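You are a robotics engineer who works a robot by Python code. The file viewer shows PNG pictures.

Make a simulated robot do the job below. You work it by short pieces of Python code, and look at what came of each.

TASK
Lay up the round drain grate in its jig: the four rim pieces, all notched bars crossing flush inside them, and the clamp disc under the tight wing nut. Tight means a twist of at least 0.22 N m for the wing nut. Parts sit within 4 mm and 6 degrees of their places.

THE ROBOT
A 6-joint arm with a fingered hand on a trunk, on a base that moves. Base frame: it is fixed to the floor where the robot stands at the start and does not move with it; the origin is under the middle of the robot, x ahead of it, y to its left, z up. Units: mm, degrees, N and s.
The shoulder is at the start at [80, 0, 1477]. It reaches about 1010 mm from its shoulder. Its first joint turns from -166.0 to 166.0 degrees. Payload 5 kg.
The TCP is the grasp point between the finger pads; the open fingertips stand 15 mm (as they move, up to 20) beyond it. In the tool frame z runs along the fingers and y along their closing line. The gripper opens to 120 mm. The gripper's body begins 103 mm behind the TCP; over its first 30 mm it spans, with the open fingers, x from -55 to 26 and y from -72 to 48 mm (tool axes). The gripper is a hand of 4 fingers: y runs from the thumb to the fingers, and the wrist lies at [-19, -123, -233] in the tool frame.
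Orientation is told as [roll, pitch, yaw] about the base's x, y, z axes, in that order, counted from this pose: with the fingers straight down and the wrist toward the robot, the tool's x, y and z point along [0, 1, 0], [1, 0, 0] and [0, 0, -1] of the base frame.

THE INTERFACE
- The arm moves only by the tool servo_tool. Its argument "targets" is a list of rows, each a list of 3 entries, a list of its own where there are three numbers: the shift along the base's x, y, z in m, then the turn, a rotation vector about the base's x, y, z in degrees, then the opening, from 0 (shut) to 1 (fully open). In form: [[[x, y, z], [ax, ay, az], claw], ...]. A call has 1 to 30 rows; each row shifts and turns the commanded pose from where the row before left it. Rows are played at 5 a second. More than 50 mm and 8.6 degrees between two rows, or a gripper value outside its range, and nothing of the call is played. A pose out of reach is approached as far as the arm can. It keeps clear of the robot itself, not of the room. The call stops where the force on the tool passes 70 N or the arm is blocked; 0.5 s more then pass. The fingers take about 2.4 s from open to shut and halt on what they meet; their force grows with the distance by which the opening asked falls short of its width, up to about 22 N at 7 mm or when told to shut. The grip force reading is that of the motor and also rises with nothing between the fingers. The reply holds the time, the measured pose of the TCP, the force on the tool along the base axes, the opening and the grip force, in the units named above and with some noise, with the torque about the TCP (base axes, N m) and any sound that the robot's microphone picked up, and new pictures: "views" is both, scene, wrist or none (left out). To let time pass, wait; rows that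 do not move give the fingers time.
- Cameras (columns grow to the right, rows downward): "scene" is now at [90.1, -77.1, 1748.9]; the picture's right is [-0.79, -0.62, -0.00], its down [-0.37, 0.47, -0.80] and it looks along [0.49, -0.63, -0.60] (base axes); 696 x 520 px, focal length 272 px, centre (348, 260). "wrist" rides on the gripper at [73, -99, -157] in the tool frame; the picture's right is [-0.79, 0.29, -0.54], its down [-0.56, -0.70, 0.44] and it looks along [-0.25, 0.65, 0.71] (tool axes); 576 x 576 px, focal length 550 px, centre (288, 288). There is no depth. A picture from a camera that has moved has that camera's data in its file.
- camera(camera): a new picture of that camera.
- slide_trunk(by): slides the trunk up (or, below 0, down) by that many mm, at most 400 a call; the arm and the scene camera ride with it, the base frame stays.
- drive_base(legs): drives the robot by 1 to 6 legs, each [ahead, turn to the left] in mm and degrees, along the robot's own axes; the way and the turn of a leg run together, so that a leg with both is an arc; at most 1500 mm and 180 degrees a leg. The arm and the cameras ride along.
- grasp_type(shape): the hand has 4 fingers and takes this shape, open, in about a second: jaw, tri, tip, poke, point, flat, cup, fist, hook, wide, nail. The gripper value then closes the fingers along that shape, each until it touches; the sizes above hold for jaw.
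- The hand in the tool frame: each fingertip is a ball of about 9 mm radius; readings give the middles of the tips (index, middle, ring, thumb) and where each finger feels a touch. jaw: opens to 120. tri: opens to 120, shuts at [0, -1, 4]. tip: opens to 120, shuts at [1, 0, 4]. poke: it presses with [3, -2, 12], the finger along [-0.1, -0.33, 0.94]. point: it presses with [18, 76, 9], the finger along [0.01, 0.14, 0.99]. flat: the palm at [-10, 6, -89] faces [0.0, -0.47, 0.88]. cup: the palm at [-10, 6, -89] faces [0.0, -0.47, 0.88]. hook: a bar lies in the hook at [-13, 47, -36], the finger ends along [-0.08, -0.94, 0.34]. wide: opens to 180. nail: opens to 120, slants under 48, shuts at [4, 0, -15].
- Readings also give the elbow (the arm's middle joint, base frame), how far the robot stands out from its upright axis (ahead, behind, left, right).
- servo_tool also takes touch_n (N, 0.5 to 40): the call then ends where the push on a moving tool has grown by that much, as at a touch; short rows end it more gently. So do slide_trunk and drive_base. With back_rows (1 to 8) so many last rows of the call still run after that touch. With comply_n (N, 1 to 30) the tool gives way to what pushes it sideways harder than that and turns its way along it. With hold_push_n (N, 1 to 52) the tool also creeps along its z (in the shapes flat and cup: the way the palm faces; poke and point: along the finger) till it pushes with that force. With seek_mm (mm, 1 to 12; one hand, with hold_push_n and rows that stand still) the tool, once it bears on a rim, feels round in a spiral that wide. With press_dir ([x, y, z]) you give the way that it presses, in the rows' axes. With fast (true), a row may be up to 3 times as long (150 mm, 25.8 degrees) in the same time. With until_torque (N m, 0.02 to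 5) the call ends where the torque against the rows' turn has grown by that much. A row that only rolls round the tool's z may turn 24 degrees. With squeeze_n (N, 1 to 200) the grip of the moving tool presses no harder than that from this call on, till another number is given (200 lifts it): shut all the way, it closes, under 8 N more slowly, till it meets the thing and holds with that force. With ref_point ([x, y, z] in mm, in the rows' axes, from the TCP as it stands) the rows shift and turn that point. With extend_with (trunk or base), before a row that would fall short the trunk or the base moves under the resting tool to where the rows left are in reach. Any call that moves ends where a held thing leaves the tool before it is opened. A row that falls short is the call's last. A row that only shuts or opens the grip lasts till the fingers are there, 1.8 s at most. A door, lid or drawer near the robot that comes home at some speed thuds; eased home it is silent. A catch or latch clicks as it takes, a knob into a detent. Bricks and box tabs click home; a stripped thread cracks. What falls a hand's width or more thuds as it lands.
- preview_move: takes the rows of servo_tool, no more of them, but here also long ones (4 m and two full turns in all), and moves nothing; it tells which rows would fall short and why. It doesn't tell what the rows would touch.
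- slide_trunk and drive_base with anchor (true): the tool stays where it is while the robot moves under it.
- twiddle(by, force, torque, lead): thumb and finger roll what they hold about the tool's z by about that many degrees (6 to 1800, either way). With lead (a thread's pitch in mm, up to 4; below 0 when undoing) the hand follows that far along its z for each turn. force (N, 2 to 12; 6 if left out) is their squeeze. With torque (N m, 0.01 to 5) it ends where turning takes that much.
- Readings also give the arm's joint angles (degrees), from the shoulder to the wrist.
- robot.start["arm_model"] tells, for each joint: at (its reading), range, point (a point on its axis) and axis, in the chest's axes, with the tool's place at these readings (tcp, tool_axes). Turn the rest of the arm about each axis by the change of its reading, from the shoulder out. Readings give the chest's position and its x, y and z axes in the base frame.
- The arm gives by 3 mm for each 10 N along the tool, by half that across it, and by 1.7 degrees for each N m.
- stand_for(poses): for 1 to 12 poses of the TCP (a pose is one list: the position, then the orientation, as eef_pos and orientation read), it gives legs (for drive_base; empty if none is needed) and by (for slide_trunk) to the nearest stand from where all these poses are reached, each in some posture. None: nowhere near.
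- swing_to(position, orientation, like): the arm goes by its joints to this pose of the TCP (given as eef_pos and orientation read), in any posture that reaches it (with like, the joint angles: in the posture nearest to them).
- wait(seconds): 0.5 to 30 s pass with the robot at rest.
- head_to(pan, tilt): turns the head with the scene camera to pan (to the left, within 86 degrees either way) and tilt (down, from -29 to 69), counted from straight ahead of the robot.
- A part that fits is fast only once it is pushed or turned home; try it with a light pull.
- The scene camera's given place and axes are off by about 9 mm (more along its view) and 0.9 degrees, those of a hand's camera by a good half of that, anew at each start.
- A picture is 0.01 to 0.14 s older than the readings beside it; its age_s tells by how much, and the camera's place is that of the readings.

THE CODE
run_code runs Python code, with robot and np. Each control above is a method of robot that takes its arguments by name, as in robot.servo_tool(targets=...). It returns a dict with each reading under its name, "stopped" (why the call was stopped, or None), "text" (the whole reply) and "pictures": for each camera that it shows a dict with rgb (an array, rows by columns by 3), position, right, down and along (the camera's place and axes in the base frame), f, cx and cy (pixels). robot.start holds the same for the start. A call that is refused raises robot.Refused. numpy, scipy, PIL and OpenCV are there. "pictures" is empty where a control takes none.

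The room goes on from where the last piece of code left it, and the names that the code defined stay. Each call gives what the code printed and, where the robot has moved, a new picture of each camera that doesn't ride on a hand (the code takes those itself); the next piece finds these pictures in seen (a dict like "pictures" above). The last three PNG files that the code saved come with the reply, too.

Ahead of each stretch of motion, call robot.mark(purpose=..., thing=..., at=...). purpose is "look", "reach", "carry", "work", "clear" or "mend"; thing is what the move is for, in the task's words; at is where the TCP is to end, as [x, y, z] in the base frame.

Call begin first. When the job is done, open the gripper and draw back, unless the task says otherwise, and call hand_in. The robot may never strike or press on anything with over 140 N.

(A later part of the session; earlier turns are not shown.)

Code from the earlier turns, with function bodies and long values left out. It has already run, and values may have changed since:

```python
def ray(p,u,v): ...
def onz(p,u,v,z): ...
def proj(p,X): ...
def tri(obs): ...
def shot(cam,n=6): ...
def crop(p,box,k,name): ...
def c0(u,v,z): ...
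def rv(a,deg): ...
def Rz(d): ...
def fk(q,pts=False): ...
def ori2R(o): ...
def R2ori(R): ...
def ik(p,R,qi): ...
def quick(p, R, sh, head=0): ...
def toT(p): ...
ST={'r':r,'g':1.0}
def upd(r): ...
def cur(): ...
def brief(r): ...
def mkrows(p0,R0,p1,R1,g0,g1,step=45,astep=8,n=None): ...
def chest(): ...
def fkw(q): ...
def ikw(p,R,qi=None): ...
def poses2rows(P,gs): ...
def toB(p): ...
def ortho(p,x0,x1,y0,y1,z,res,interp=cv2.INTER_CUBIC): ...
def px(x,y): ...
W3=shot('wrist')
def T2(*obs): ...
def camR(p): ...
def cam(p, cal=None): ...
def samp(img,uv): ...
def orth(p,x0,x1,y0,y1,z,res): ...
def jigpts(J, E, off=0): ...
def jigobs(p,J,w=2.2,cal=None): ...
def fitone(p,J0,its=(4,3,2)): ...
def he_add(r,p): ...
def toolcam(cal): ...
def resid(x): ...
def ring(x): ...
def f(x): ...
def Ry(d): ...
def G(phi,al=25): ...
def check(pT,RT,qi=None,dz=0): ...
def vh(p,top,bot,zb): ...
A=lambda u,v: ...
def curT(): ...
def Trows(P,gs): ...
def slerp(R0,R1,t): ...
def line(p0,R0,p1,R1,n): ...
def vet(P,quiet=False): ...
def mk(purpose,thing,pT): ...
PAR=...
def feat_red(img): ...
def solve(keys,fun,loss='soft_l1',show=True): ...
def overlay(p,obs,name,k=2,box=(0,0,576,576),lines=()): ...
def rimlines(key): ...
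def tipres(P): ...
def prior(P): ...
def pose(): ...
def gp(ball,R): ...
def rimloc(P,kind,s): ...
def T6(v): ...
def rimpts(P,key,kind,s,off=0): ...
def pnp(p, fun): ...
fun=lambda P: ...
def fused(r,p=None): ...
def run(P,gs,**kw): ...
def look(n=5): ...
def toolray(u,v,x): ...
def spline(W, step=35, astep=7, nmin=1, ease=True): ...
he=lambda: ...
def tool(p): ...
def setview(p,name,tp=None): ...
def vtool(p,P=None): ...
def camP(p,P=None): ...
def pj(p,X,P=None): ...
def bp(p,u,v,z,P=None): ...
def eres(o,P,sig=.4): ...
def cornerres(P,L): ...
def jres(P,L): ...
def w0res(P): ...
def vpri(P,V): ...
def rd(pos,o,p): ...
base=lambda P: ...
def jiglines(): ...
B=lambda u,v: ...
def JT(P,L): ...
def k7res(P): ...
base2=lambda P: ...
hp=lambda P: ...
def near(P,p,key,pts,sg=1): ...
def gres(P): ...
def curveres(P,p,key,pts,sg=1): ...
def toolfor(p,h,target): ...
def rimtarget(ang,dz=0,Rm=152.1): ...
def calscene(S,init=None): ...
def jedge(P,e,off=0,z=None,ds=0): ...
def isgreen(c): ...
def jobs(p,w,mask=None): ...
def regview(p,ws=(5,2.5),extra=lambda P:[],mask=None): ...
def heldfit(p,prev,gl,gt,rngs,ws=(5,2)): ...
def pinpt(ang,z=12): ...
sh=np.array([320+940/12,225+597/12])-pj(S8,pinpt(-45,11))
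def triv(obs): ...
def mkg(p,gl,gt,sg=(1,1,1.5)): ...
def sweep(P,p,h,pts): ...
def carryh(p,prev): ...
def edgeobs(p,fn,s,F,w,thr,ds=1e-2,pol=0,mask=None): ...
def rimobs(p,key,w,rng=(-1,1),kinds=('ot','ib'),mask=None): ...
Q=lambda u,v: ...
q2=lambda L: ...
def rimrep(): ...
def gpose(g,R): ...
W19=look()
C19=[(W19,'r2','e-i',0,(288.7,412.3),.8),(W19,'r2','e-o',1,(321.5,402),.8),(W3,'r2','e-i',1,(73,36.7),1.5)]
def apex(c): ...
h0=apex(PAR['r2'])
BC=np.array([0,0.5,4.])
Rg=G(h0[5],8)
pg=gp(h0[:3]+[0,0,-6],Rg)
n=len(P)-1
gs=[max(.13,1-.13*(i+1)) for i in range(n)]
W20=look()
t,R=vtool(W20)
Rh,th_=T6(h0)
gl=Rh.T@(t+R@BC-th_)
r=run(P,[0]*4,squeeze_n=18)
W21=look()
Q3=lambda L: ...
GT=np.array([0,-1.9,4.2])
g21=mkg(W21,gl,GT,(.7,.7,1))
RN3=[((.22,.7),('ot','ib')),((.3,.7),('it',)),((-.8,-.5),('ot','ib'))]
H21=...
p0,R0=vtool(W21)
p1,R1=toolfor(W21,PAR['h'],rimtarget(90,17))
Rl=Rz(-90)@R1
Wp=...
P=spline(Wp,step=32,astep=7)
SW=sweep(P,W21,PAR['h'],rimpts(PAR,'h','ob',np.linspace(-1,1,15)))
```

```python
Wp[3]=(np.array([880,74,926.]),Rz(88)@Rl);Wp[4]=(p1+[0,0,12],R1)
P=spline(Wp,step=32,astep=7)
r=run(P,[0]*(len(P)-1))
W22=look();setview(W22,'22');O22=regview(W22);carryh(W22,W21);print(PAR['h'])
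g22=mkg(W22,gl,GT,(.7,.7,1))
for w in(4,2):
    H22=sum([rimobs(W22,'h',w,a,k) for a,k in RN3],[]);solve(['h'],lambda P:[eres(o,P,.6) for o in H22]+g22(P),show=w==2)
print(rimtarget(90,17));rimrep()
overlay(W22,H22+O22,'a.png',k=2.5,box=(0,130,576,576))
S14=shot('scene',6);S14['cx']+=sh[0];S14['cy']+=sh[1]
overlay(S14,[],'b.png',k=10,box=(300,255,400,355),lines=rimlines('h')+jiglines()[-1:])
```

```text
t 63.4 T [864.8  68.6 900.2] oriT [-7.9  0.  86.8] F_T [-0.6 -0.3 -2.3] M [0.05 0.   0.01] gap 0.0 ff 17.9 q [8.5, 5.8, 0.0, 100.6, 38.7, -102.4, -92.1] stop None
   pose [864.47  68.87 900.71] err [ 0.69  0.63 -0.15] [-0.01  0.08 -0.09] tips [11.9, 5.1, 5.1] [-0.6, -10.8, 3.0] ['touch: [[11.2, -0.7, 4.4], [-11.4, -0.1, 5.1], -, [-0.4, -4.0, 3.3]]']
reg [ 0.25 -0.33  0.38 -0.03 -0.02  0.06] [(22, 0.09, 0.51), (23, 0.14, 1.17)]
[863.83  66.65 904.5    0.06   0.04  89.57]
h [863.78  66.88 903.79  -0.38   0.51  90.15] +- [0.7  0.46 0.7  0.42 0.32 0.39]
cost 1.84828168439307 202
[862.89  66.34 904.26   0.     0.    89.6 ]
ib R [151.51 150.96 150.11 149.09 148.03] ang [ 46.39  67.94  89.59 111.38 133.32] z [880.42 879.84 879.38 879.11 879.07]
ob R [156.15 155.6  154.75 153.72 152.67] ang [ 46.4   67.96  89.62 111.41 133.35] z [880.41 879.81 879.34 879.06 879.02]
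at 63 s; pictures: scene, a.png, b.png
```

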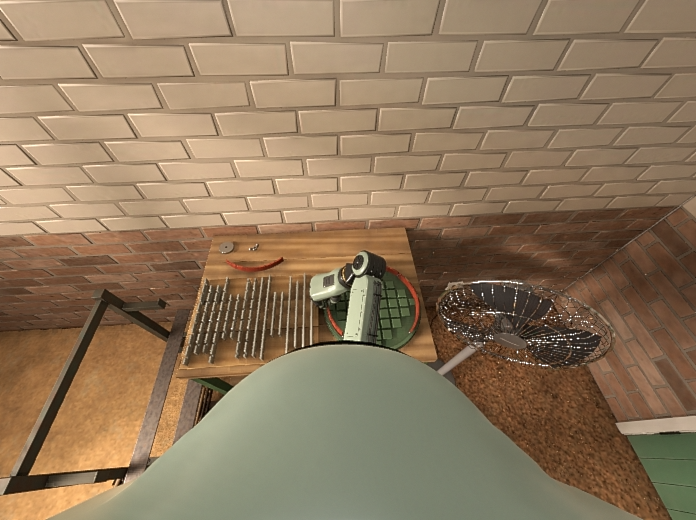

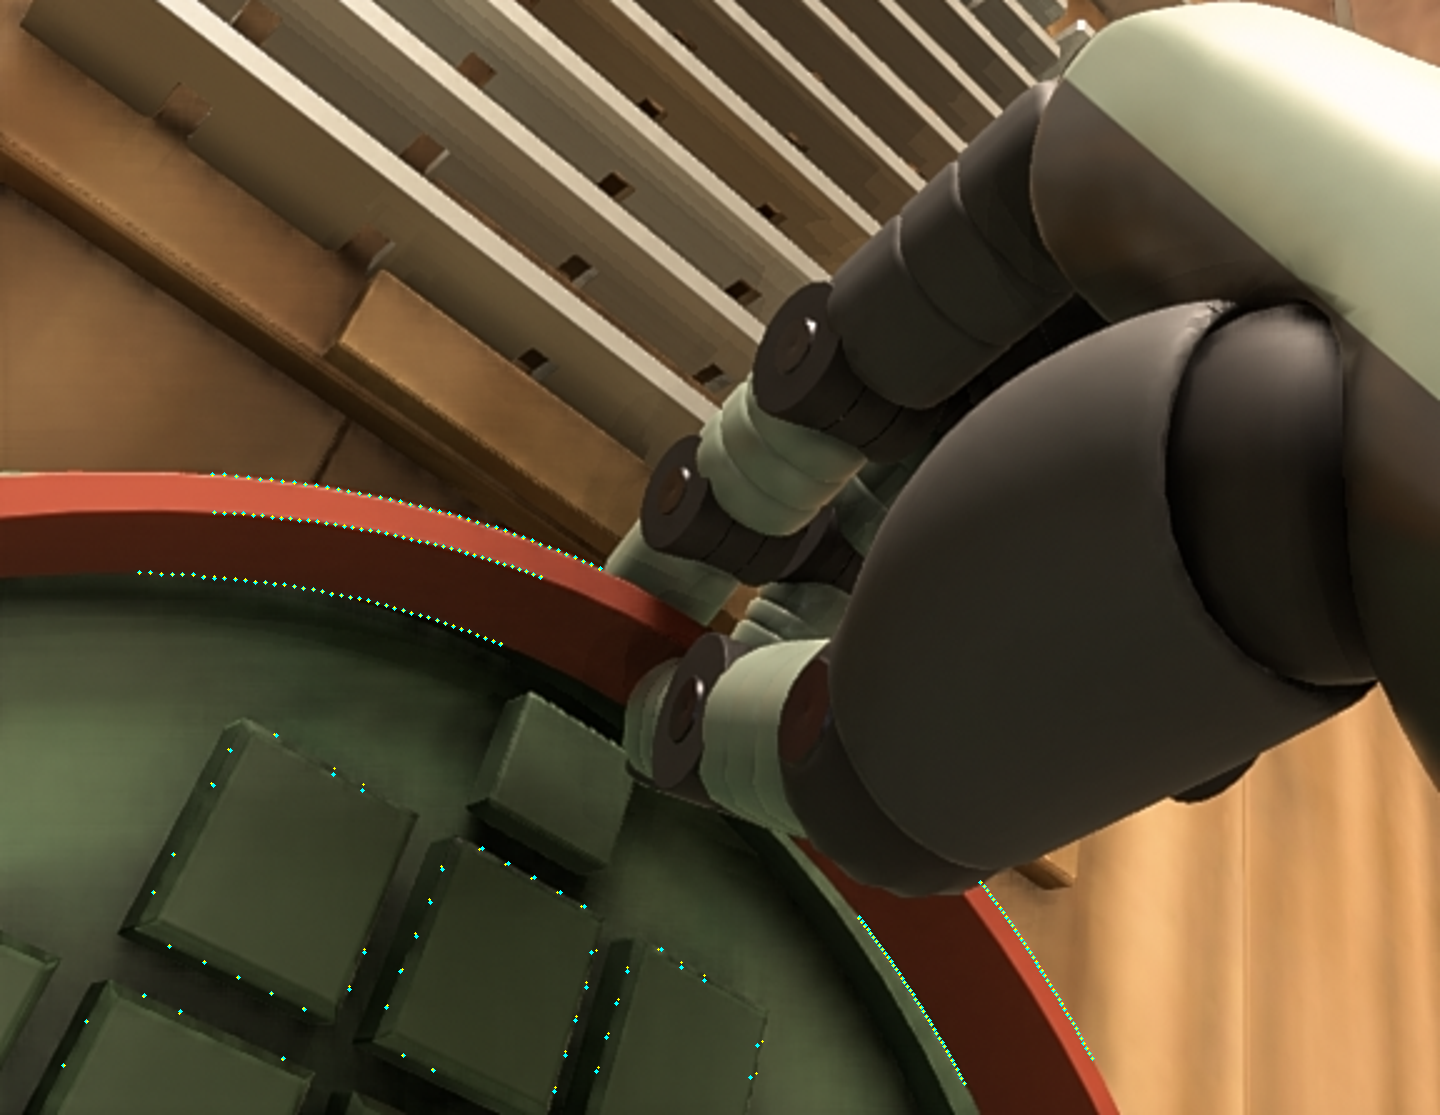

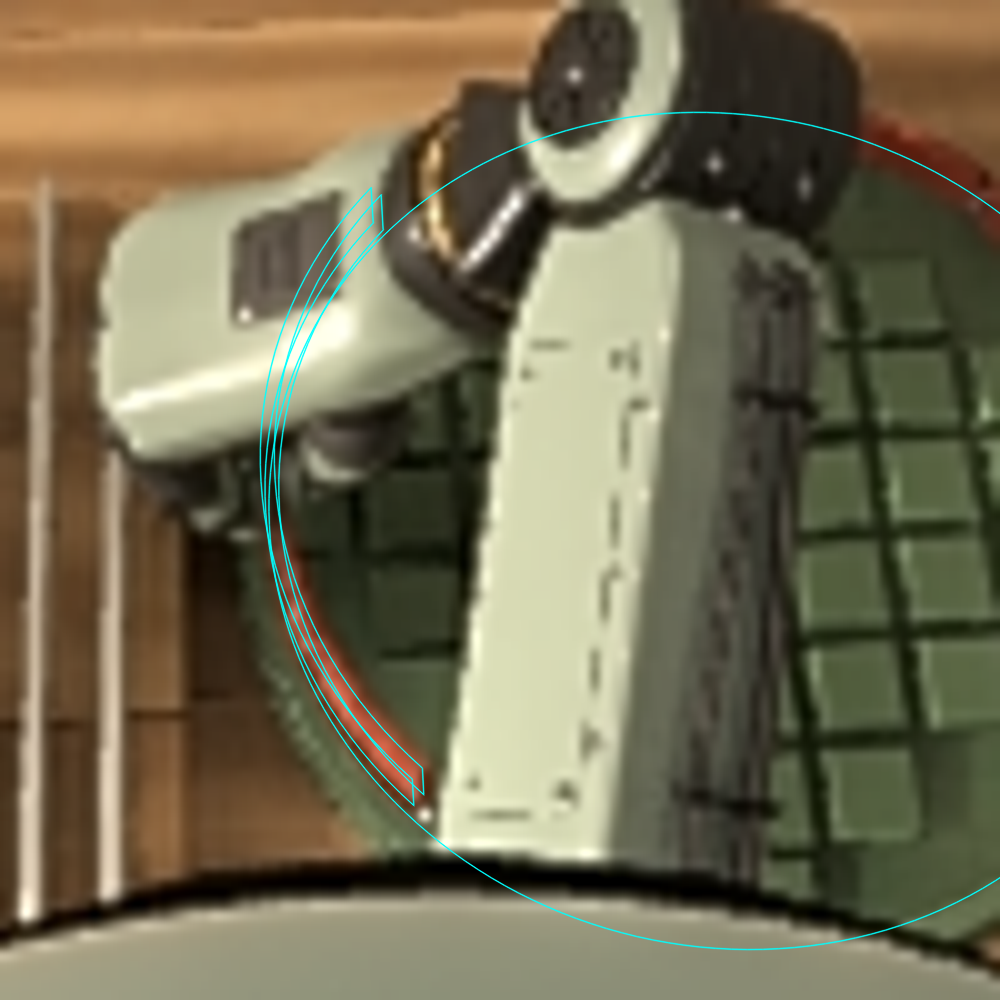

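```python
p0,R0=vtool(W22);p1,R1=toolfor(W22,PAR['h'],rimtarget(90,-2.5));pm=np.r_[p1[:2],p0[2]-4]
P=[(p0,R0),(pm,R1)]+line(pm,R1,p1,R1,4)
r=run(P,[0]*(len(P)-1),touch_n=7)
W23=look();setview(W23,'23');O23=regview(W23);carryh(W23,W22);print(PAR['h'])
g23=mkg(W23,gl,GT,(.7,.7,1))
for w in(4,2):
    H23=sum([rimobs(W23,'h',w,a,k) for a,k in RN3],[]);solve(['h'],lambda P:[eres(o,P,.6) for o in H23]+g23(P),show=w==2)
print(rimtarget(90,0));rimrep()
overlay(W23,H23+O23,'a.png',k=2.5,box=(0,130,576,576))
```

```text
t 65.0 T [863.1  68.  888.7] oriT [-7.3 -0.4 86.3] F_T [-0.6 -0.1 -2.9] M [ 0.04 -0.04 -0.01] gap 0.0 ff 18.3 q [8.8, 5.6, 0.0, 98.6, 38.8, -101.0, -93.0] stop stopped in row 5: the force on the tool changed by as much as was asked; the commanded pose now lies on the row's line, as far along as the tool got
   pose [863.31  68.56 889.26] err [-0.51  0.54  7.18] [-0.04  0.13  0.11] tips [11.9, 5.1, 5.1] [-0.6, -10.8, 3.0] ['touch: [[10.8, -0.4, 5.4], [-12.4, 0.3, 4.6], -, [0.5, -3.9, 2.9]]', "stopped in row 5: the force on the tool changed by as much as was asked; the commanded pose now lies on the row's line, as far along as the tool got"]
reg [ 0.53 -1.23  0.09 -0.01  0.01  0.  ] [(26, -0.03, 0.19), (32, -0.09, 1.18)]
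[862.91  65.66 892.04   0.14   0.05  89.71]
h [862.91  65.44 892.05   0.16   0.32  90.17] +- [0.7  0.46 0.69 0.43 0.32 0.39]
cost 2.8000872634273155 193
[862.89  66.34 887.26   0.     0.    89.6 ]
ib R [149.79 149.29 148.73 148.2  147.77] ang [ 46.33  68.13  90.01 111.96 134.  ] z [867.58 867.54 867.64 867.86 868.17]
ob R [154.43 153.93 153.37 152.84 152.41] ang [ 46.34  68.14  90.02 111.98 134.01] z [867.55 867.51 867.61 867.84 868.16]
at 65 s; pictures: scene, a.png
```

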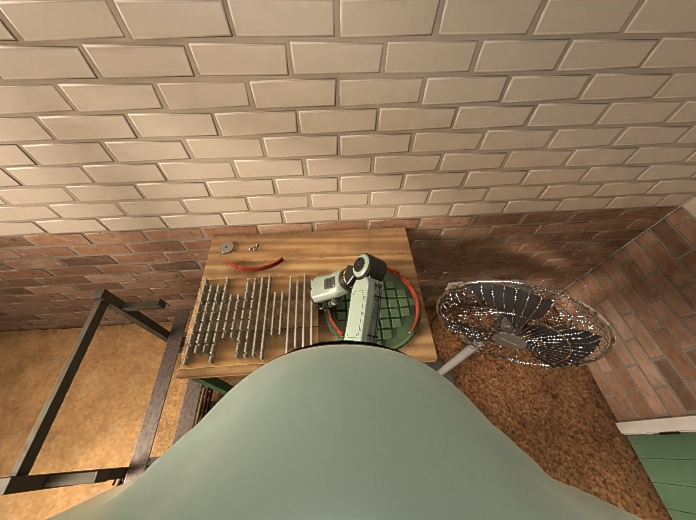

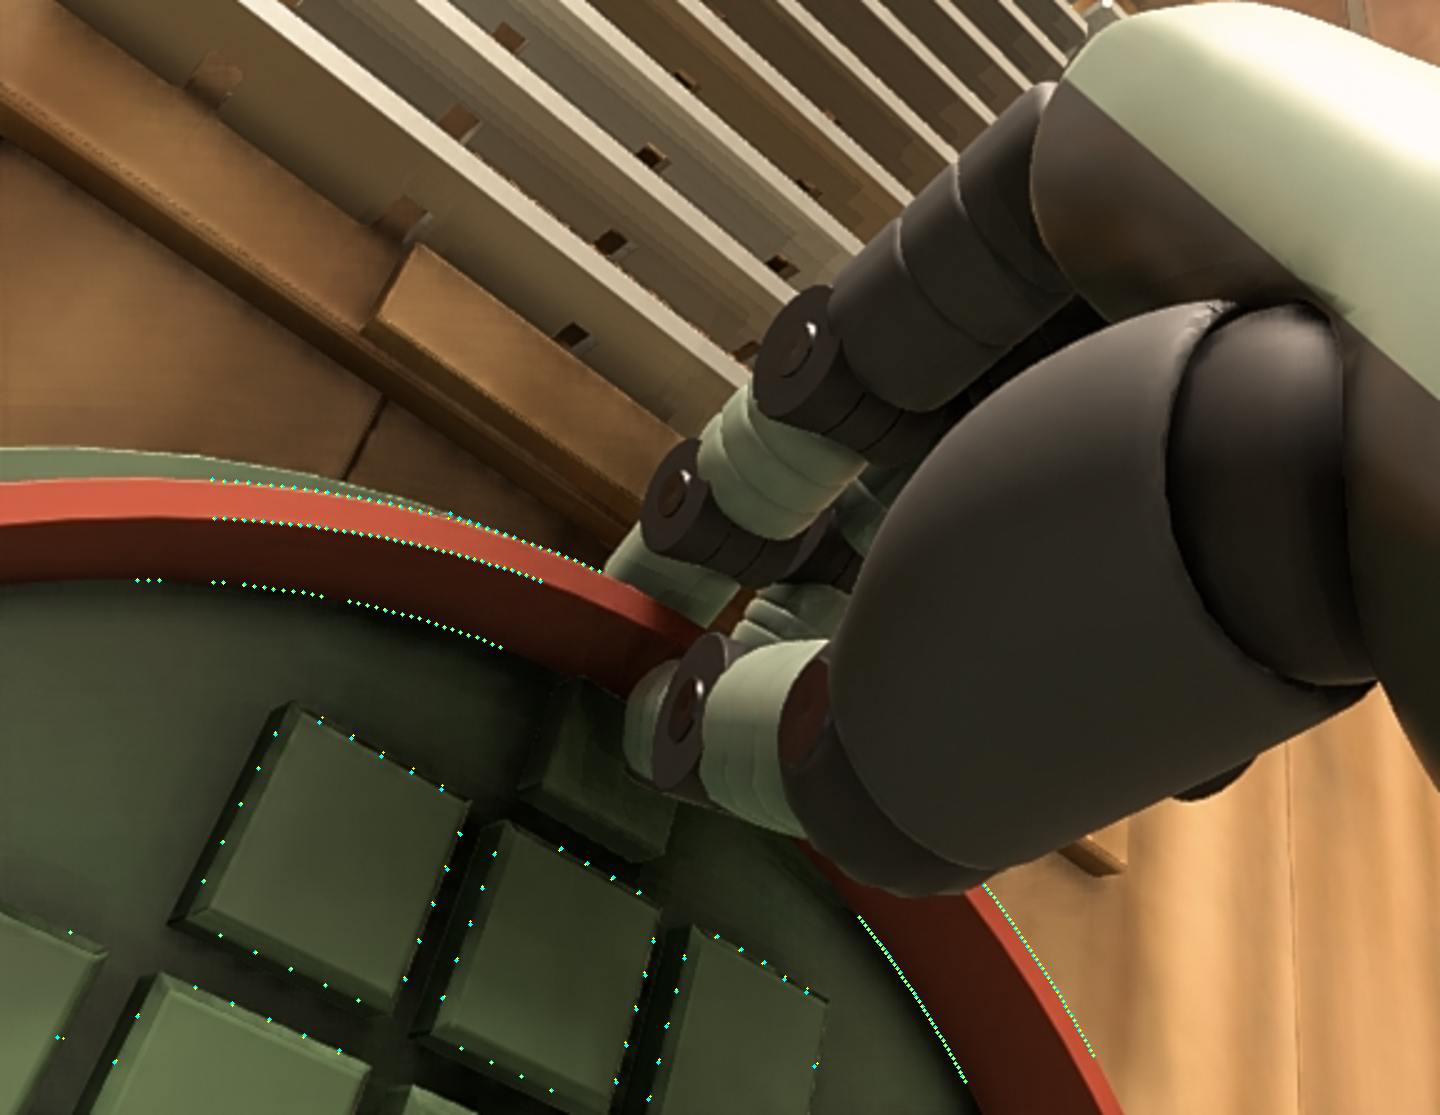

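```python
p0,R0=vtool(W23);p1=p0+[0,.5,-5.5]
P=[(p0,R0)]+line(p0,R0,p1,R0,3)+[(p1,R0)]*2
r=run(P,[0]*(len(P)-1))
W24=look();setview(W24,'24');O24=regview(W24);carryh(W24,W23);print(PAR['h'])
g24=mkg(W24,gl,GT,(.7,.7,1))
for w in(4,2):
    H24=sum([rimobs(W24,'h',w,a,k) for a,k in RN3],[]);solve(['h'],lambda P:[eres(o,P,.6) for o in H24]+g24(P),show=w==2)
rimrep()
overlay(W24,H24+O24,'a.png',k=2.5,box=(0,130,576,576))
```

```text
t 66.1 T [863.   68.6 888.2] oriT [-7.3 -0.5 86.3] F_T [1.2 0.  9.5] M [ 0.12  0.11 -0.03] gap 0.0 ff 17.7 q [8.8, 5.6, 0.0, 98.5, 39.0, -100.9, -93.0] stop None
   pose [863.34  68.84 888.73] err [-0.5   1.01  4.89] [ 0.15 -0.03 -0.04] tips [11.9, 5.1, 5.1] [-0.6, -10.8, 3.0] ['mean force: [-0.12, -0.77, 8.65]', 'touch: [[14.9, 2.0, 9.9], [-11.9, 0.1, 5.6], -, [-0.3, -3.9, 2.8]]']
reg [ 0.08 -0.88  0.23 -0.01  0.    0.03] [(25, -0.01, 0.19), (34, 0.0, 1.27)]
[862.49  66.05 891.66   0.13   0.18  90.15]
h [862.51  65.88 891.52   0.29   0.5   90.56] +- [0.7  0.46 0.7  0.42 0.32 0.39]
cost 2.879258525881119 193
ib R [150.45 149.85 149.1  148.33 147.63] ang [ 46.66  68.37  90.18 112.1  134.13] z [866.94 866.92 867.11 867.49 868.  ]
ob R [155.09 154.49 153.74 152.97 152.27] ang [ 46.67  68.39  90.2  112.12 134.15] z [866.9  866.88 867.07 867.46 867.99]
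at 66 s; pictures: scene, a.png
```

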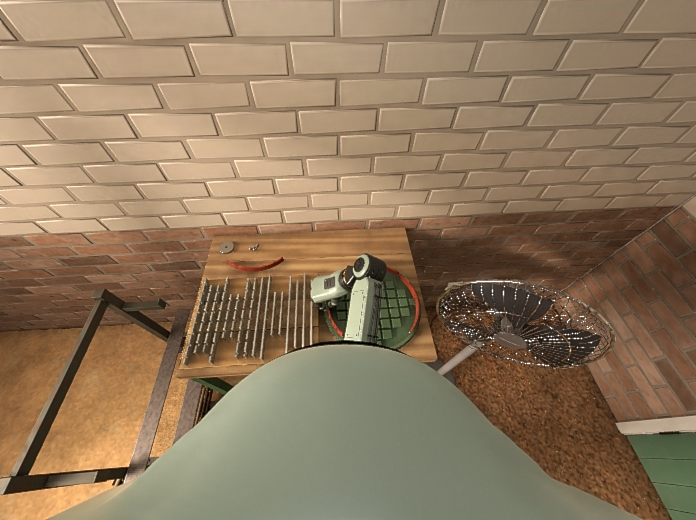

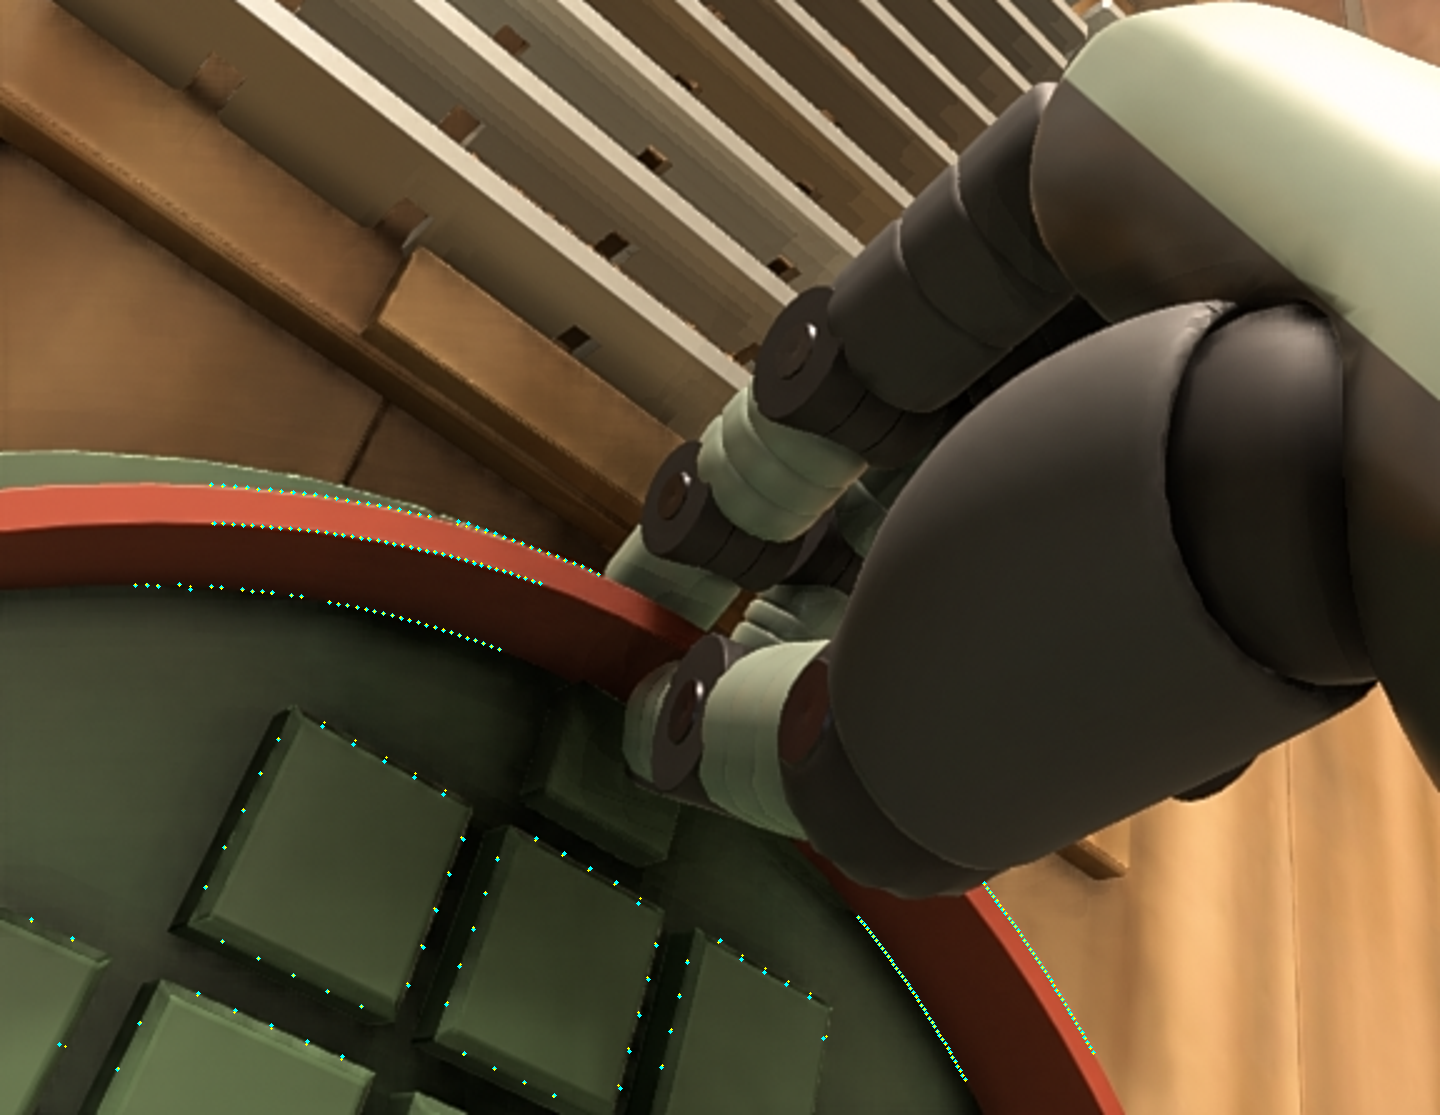

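```python
p0,R0=vtool(W24)
p1=np.array([1025.,343,935]);R1=G(0,6)
mk('clear','rim piece',p0+[0,0,45])
Wp=[(p0,R0),(p0+[0,0,42],R0),(np.array([900.,130,945]),slerp(R0,R1,.25)),(p1,R1)]
P=[(p0,R0),(p0+[0,0,5],R0)]+[(a+[0,0,5],R) for a,R in spline(Wp,step=42,astep=7.5)];vet(P);print(len(P))
r=run(P[:5],[.03,.09,.11,.12])
mk('reach','rim piece',[1038,343,872])
r=run([ST['pose']]+P[5:],[.12]*(len(P)-5))
W25=look();setview(W25,'25')
PAR['r1']=np.array([1190,343,180.])
overlay(W25,[],'a.png',lines=rimlines('r1'))
S15=shot('scene',6);S15['cx']+=sh[0];S15['cy']+=sh[1]
PAR['h']=rimtarget(90,0);L=rimlines('h')
overlay(S15,[],'b.png',k=10,box=(315,255,435,355),lines=L)
```

```text
vet: joint margin 11 fan 152 ikerr 0.0
17
t 68.2 T [868.4  78.8 931.5] oriT [-7.6 -0.3 83.4] F_T [0.3 0.2 0.4] M [0.   0.   0.01] gap 13.4 ff 0.1 q [7.3, 6.2, 0.0, 105.3, 39.0, -103.8, -85.0] stop None
   pose [868.26  78.61 932.16] err [-0.84  1.02 -5.98] [-0.33 -0.21  0.33] tips [10.7, 15.6, 4.7] [-0.4, -16.9, 3.7] []
t 71.1 T [1025.7  341.6  940.4] oriT [-6.3  0.  -0.2] F_T [-0.2 -0.5  1.1] M [ 0.   -0.01 -0.01] gap 13.5 ff 0.1 q [-37.9, 27.0, 0.0, 76.5, -24.9, -75.3, 32.1] stop None
   pose [1025.97  342.39  940.79] err [ 0.97 -0.61  0.79] [-0.25 -0.03 -0.2 ] tips [10.7, 15.6, 4.7] [0.1, -17.6, 3.3] []
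at 71 s; pictures: scene, a.png, b.png
```

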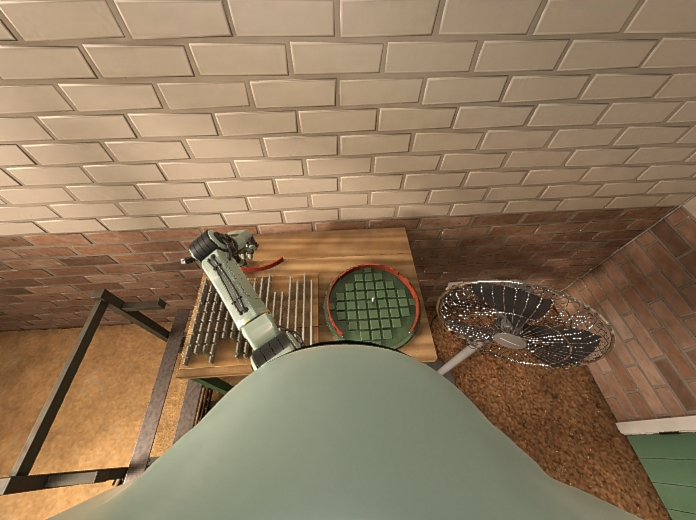

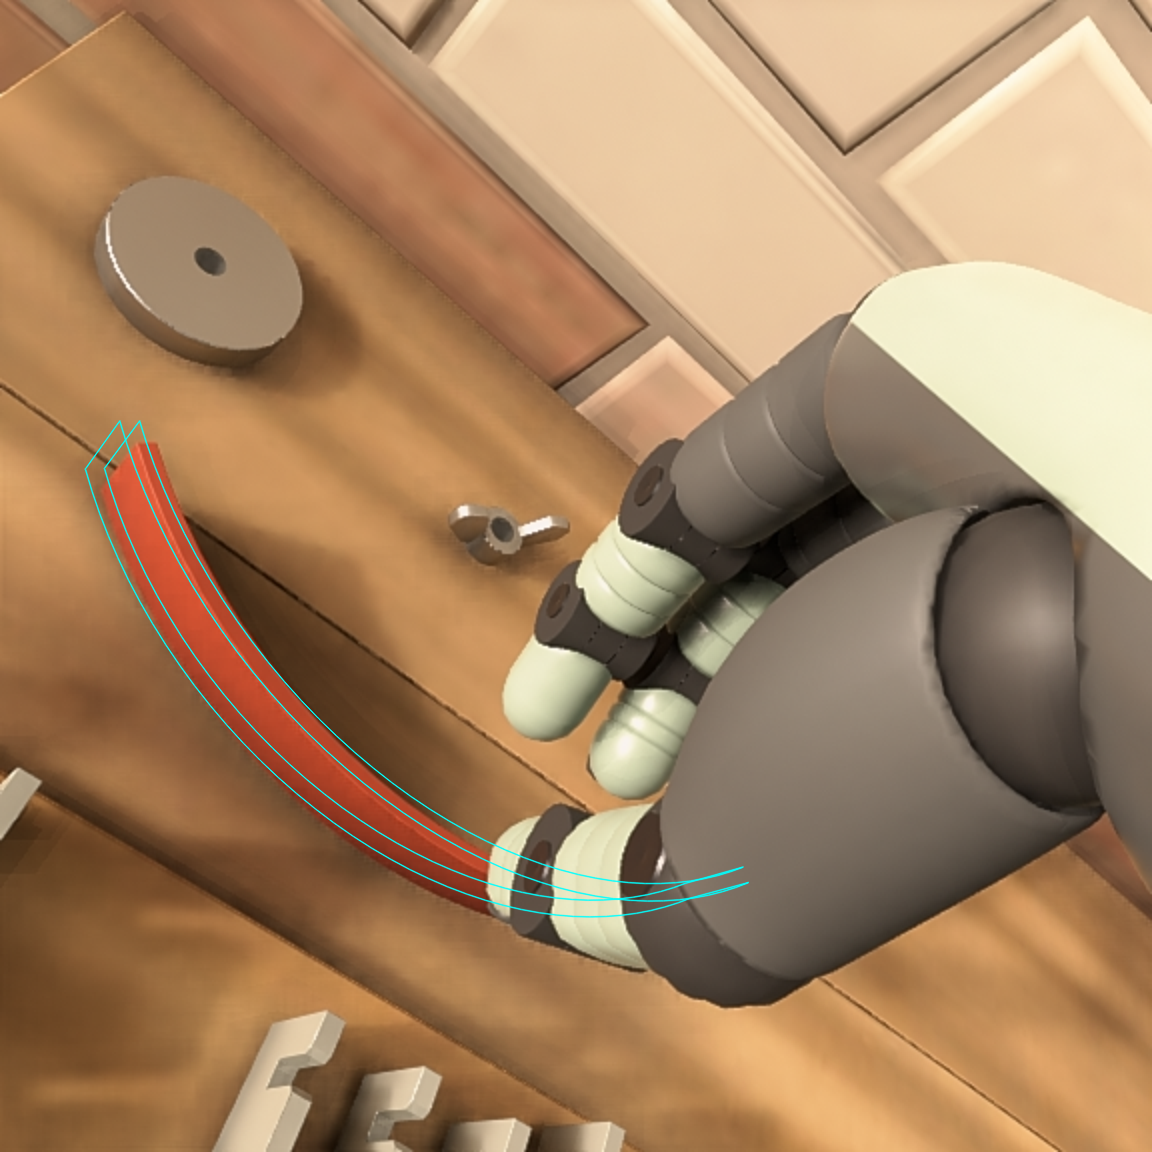

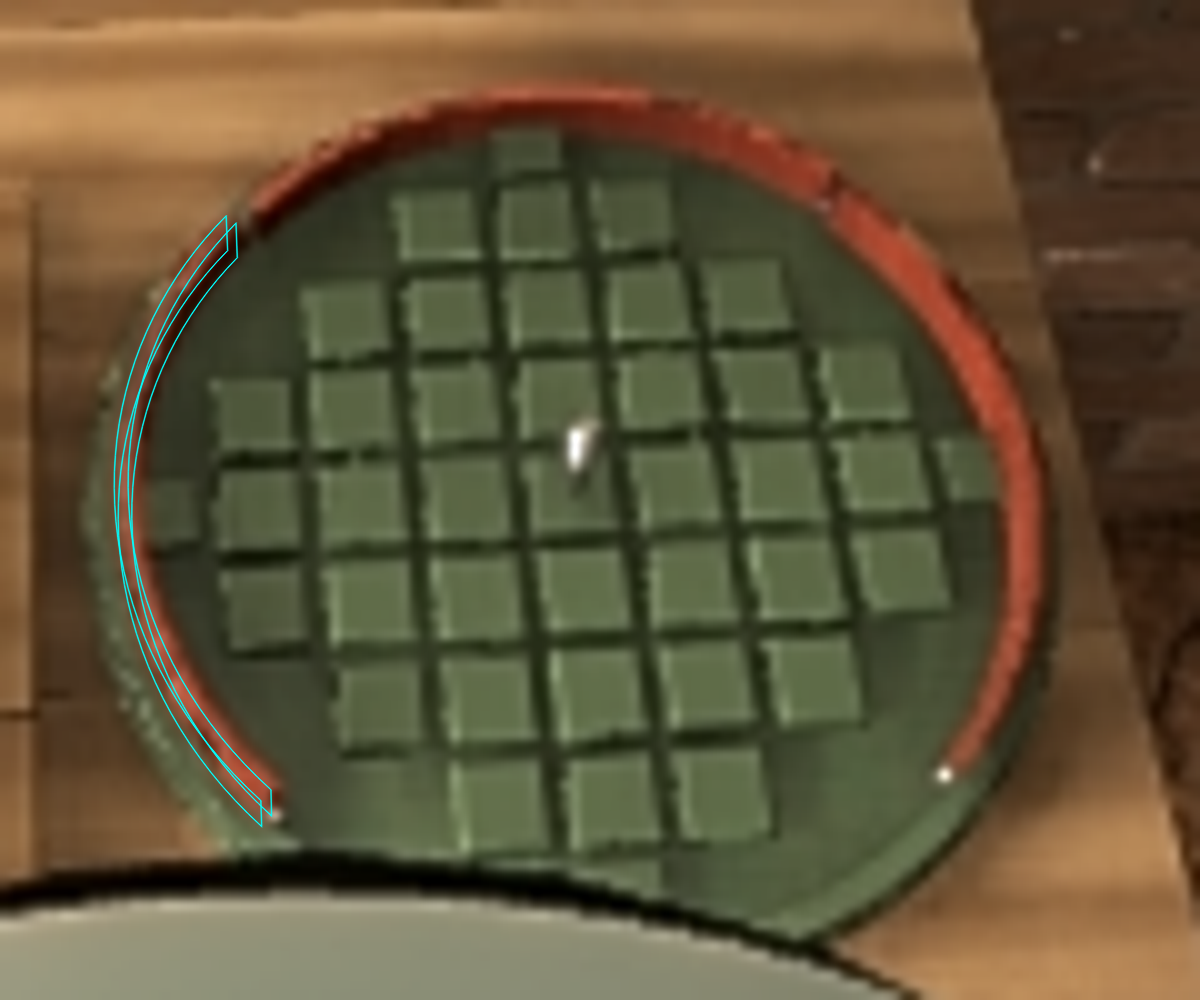

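```python
C25=[(W25,'r1','e-i',1,(78.5,221.5),.8),(W25,'r1','e-o',1,(69.5,221.5),.8),(W25,'r1','e-o',0,(50.5,244.5),.8),(W19,'r1','e+i',1,(41,275),1),(W19,'r1','e+o',1,(42,285),1),(W19,'r1','e+o',0,(23,304),1)]
solve(['r1'],lambda P:cornerres(P,C25),show=False)
for w in(4,2):
    R25=rimobs(W25,'r1',w,(-.95,0.1),('it','ob'));solve(['r1'],lambda P:cornerres(P,C25)+[eres(o,P) for o in R25],show=w==2)
print(np.round(cornerres(PAR,C25),1).tolist());h0=apex(PAR['r1']);print(h0)
for u,v in[(327,1012),(345,1022),(423,1067),(441,1077),(512,1119),(530,1129),(607,1122),(623,1131),(20,768),(41,781)]: print(bp(W25,u/2,v/2,880),end=' ')
crop(W25,(80,490,330,576),6,'a.png');crop(W25,(200,225,310,305),10,'b.png');crop(W25,(30,70,170,200),7,'c.png')
```

```text
r1 [1187.96  337.27  180.15] +- [0.09 0.2  0.11]
cost 5.658543201771853 92
[[-0.2, 0.4], [-1.2, 0.6], [0.5, 0.9], [-1.7, 0.9], [-0.7, 0.7], [0.1, 0.9]]
[1036.76  336.86  873.62    0.      0.    180.15]
[986.98 346.27 880.  ] [987.01 341.75 880.  ] [986.89 321.26 880.  ] [986.92 316.38 880.  ] [986.61 296.25 880.  ] [986.65 291.02 880.  ] [996.36 271.04 880.  ] [996.44 265.91 880.  ] [997.73 422.32 880.  ] [997.63 417.91 880.  ]
at 71 s; pictures: a.png, b.png, c.png
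```

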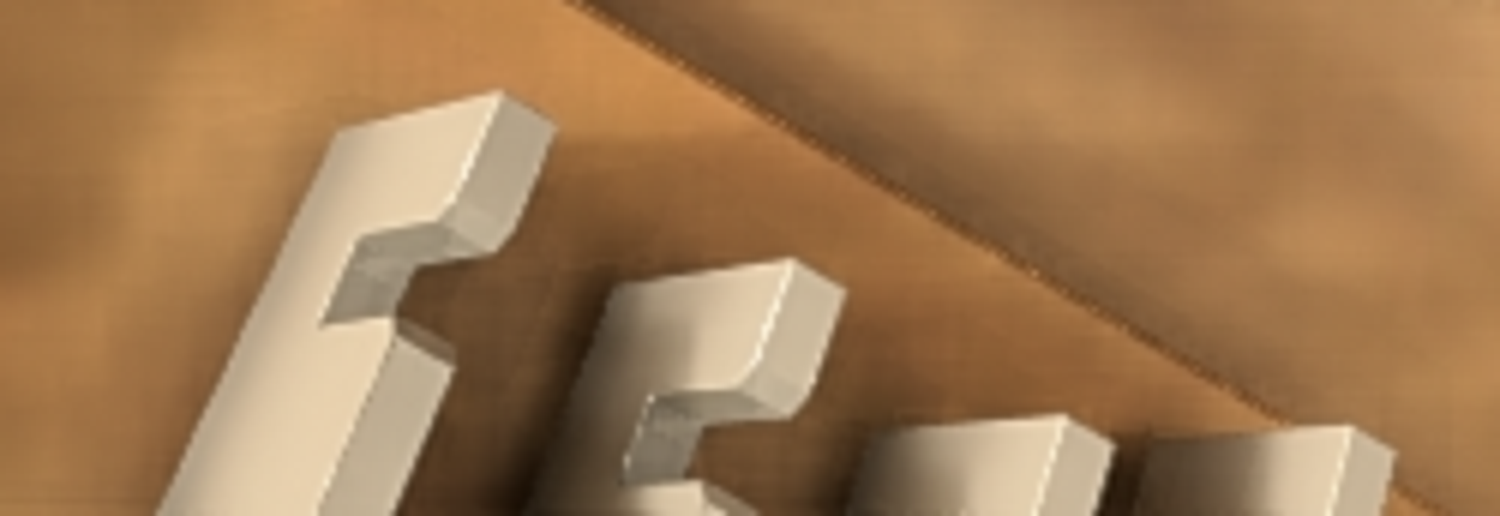

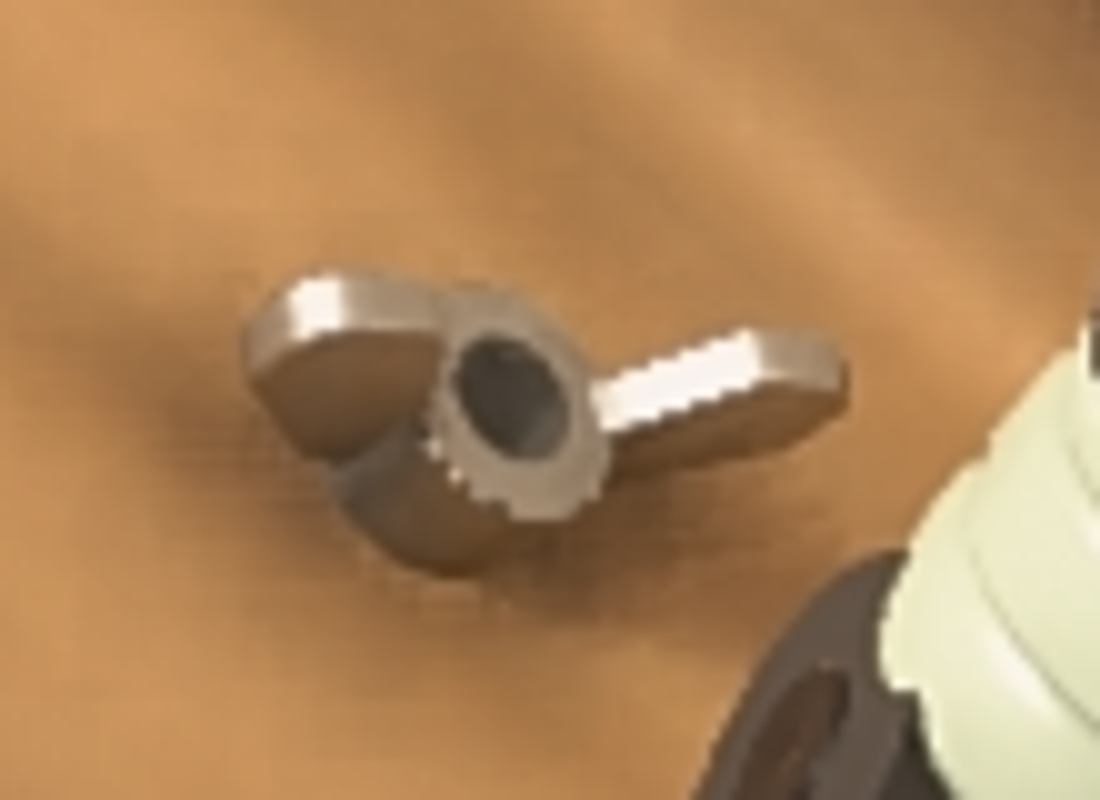

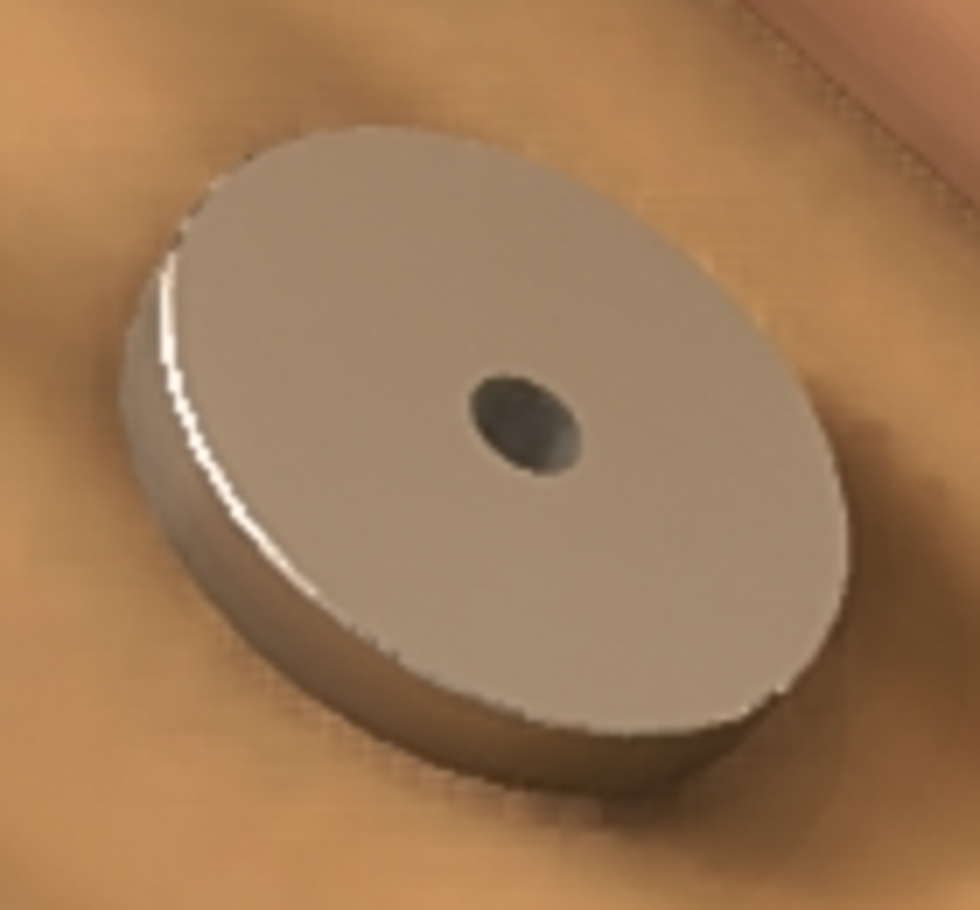

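```python
BC=np.array([0,-1.5,4.2]);Rg=G(-2.5,6);pg=gp(h0[:3]+[0,0,-5],Rg)
p0,R0=vtool(W25)
P=spline([(p0,R0),(pg+[0,0,30],Rg),(pg,Rg)],step=20,astep=5)
r=run(P,[.12]*(len(P)-1))
W26=look();setview(W26,'26')
O=rimobs(W26,'r1',5,(-.95,-.25),('it','ob'));solve(['v26'],lambda P:[eres(o,P,.6) for o in O]+vpri(P,[W26]))
t,R=vtool(W26);Rh,th_=T6(h0);gl=Rh.T@(t+R@BC-th_);print(gl)
mk('carry','rim piece',[710,-85,887])
P=[(t,R),(t,R)]+line(t,R,t+[0,0,48],R,3)
r=run(P,[0]*4,squeeze_n=18);print(r['fingertips'])
W27=look();setview(W27,'27');PAR['h']=h0.copy();carryh(W27,W26)
overlay(W26,O,'a.png',k=2,box=(0,100,576,576),lines=rimlines('r1'));overlay(W27,[],'b.png',k=2.5,box=(0,100,576,576),lines=rimlines('h'))
```

```text
t 72.4 T [1038.8  335.9  871.7] oriT [-5.8 -0.3 -2.6] F_T [-0.4  0.5 -0.4] M [-0.    0.03 -0.01] gap 13.5 ff 0.0 q [-37.1, 28.3, 0.0, 62.9, -27.6, -64.6, 39.8] stop None
   pose [1038.78  336.99  872.24] err [ 0.51 -0.24 -0.56] [ 0.18 -0.32 -0.16] tips [10.7, 15.6, 4.7] [0.1, -17.6, 3.3] []
v26 [-0.05  0.17 -0.37 -0.02 -0.01  0.01] +- [0.35 0.37 0.46 0.08 0.08 0.08]
cost 1.2433857195711506 86
[-0.49  0.06 -5.95]
t 74.1 T [1038.5  337.4  920.3] oriT [-5.8 -0.3 -2.6] F_T [-0.1 -0.4 -2. ] M [-0.01  0.03  0.04] gap 0.0 ff 18.4 q [-37.2, 28.1, 0.0, 71.4, -26.1, -72.0, 35.8] stop None
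   pose [1038.41  337.8   921.02] err [-0.32  0.63  1.15] [ 0.01 -0.01 -0.02] tips [11.4, 9.7, 5.2] [-0.5, -9.2, 3.5] ['touch: [[12.8, 4.6, 4.7], [-12.0, 2.5, 4.8], -, [0.3, -3.0, 4.3]]']
[[11.4, 9.7, 5.2], [-11.5, 9.3, 5.2], [-33.5, -7.0, -73.9], [-0.5, -9.2, 3.5]]
at 74 s; pictures: scene, a.png, b.png
```

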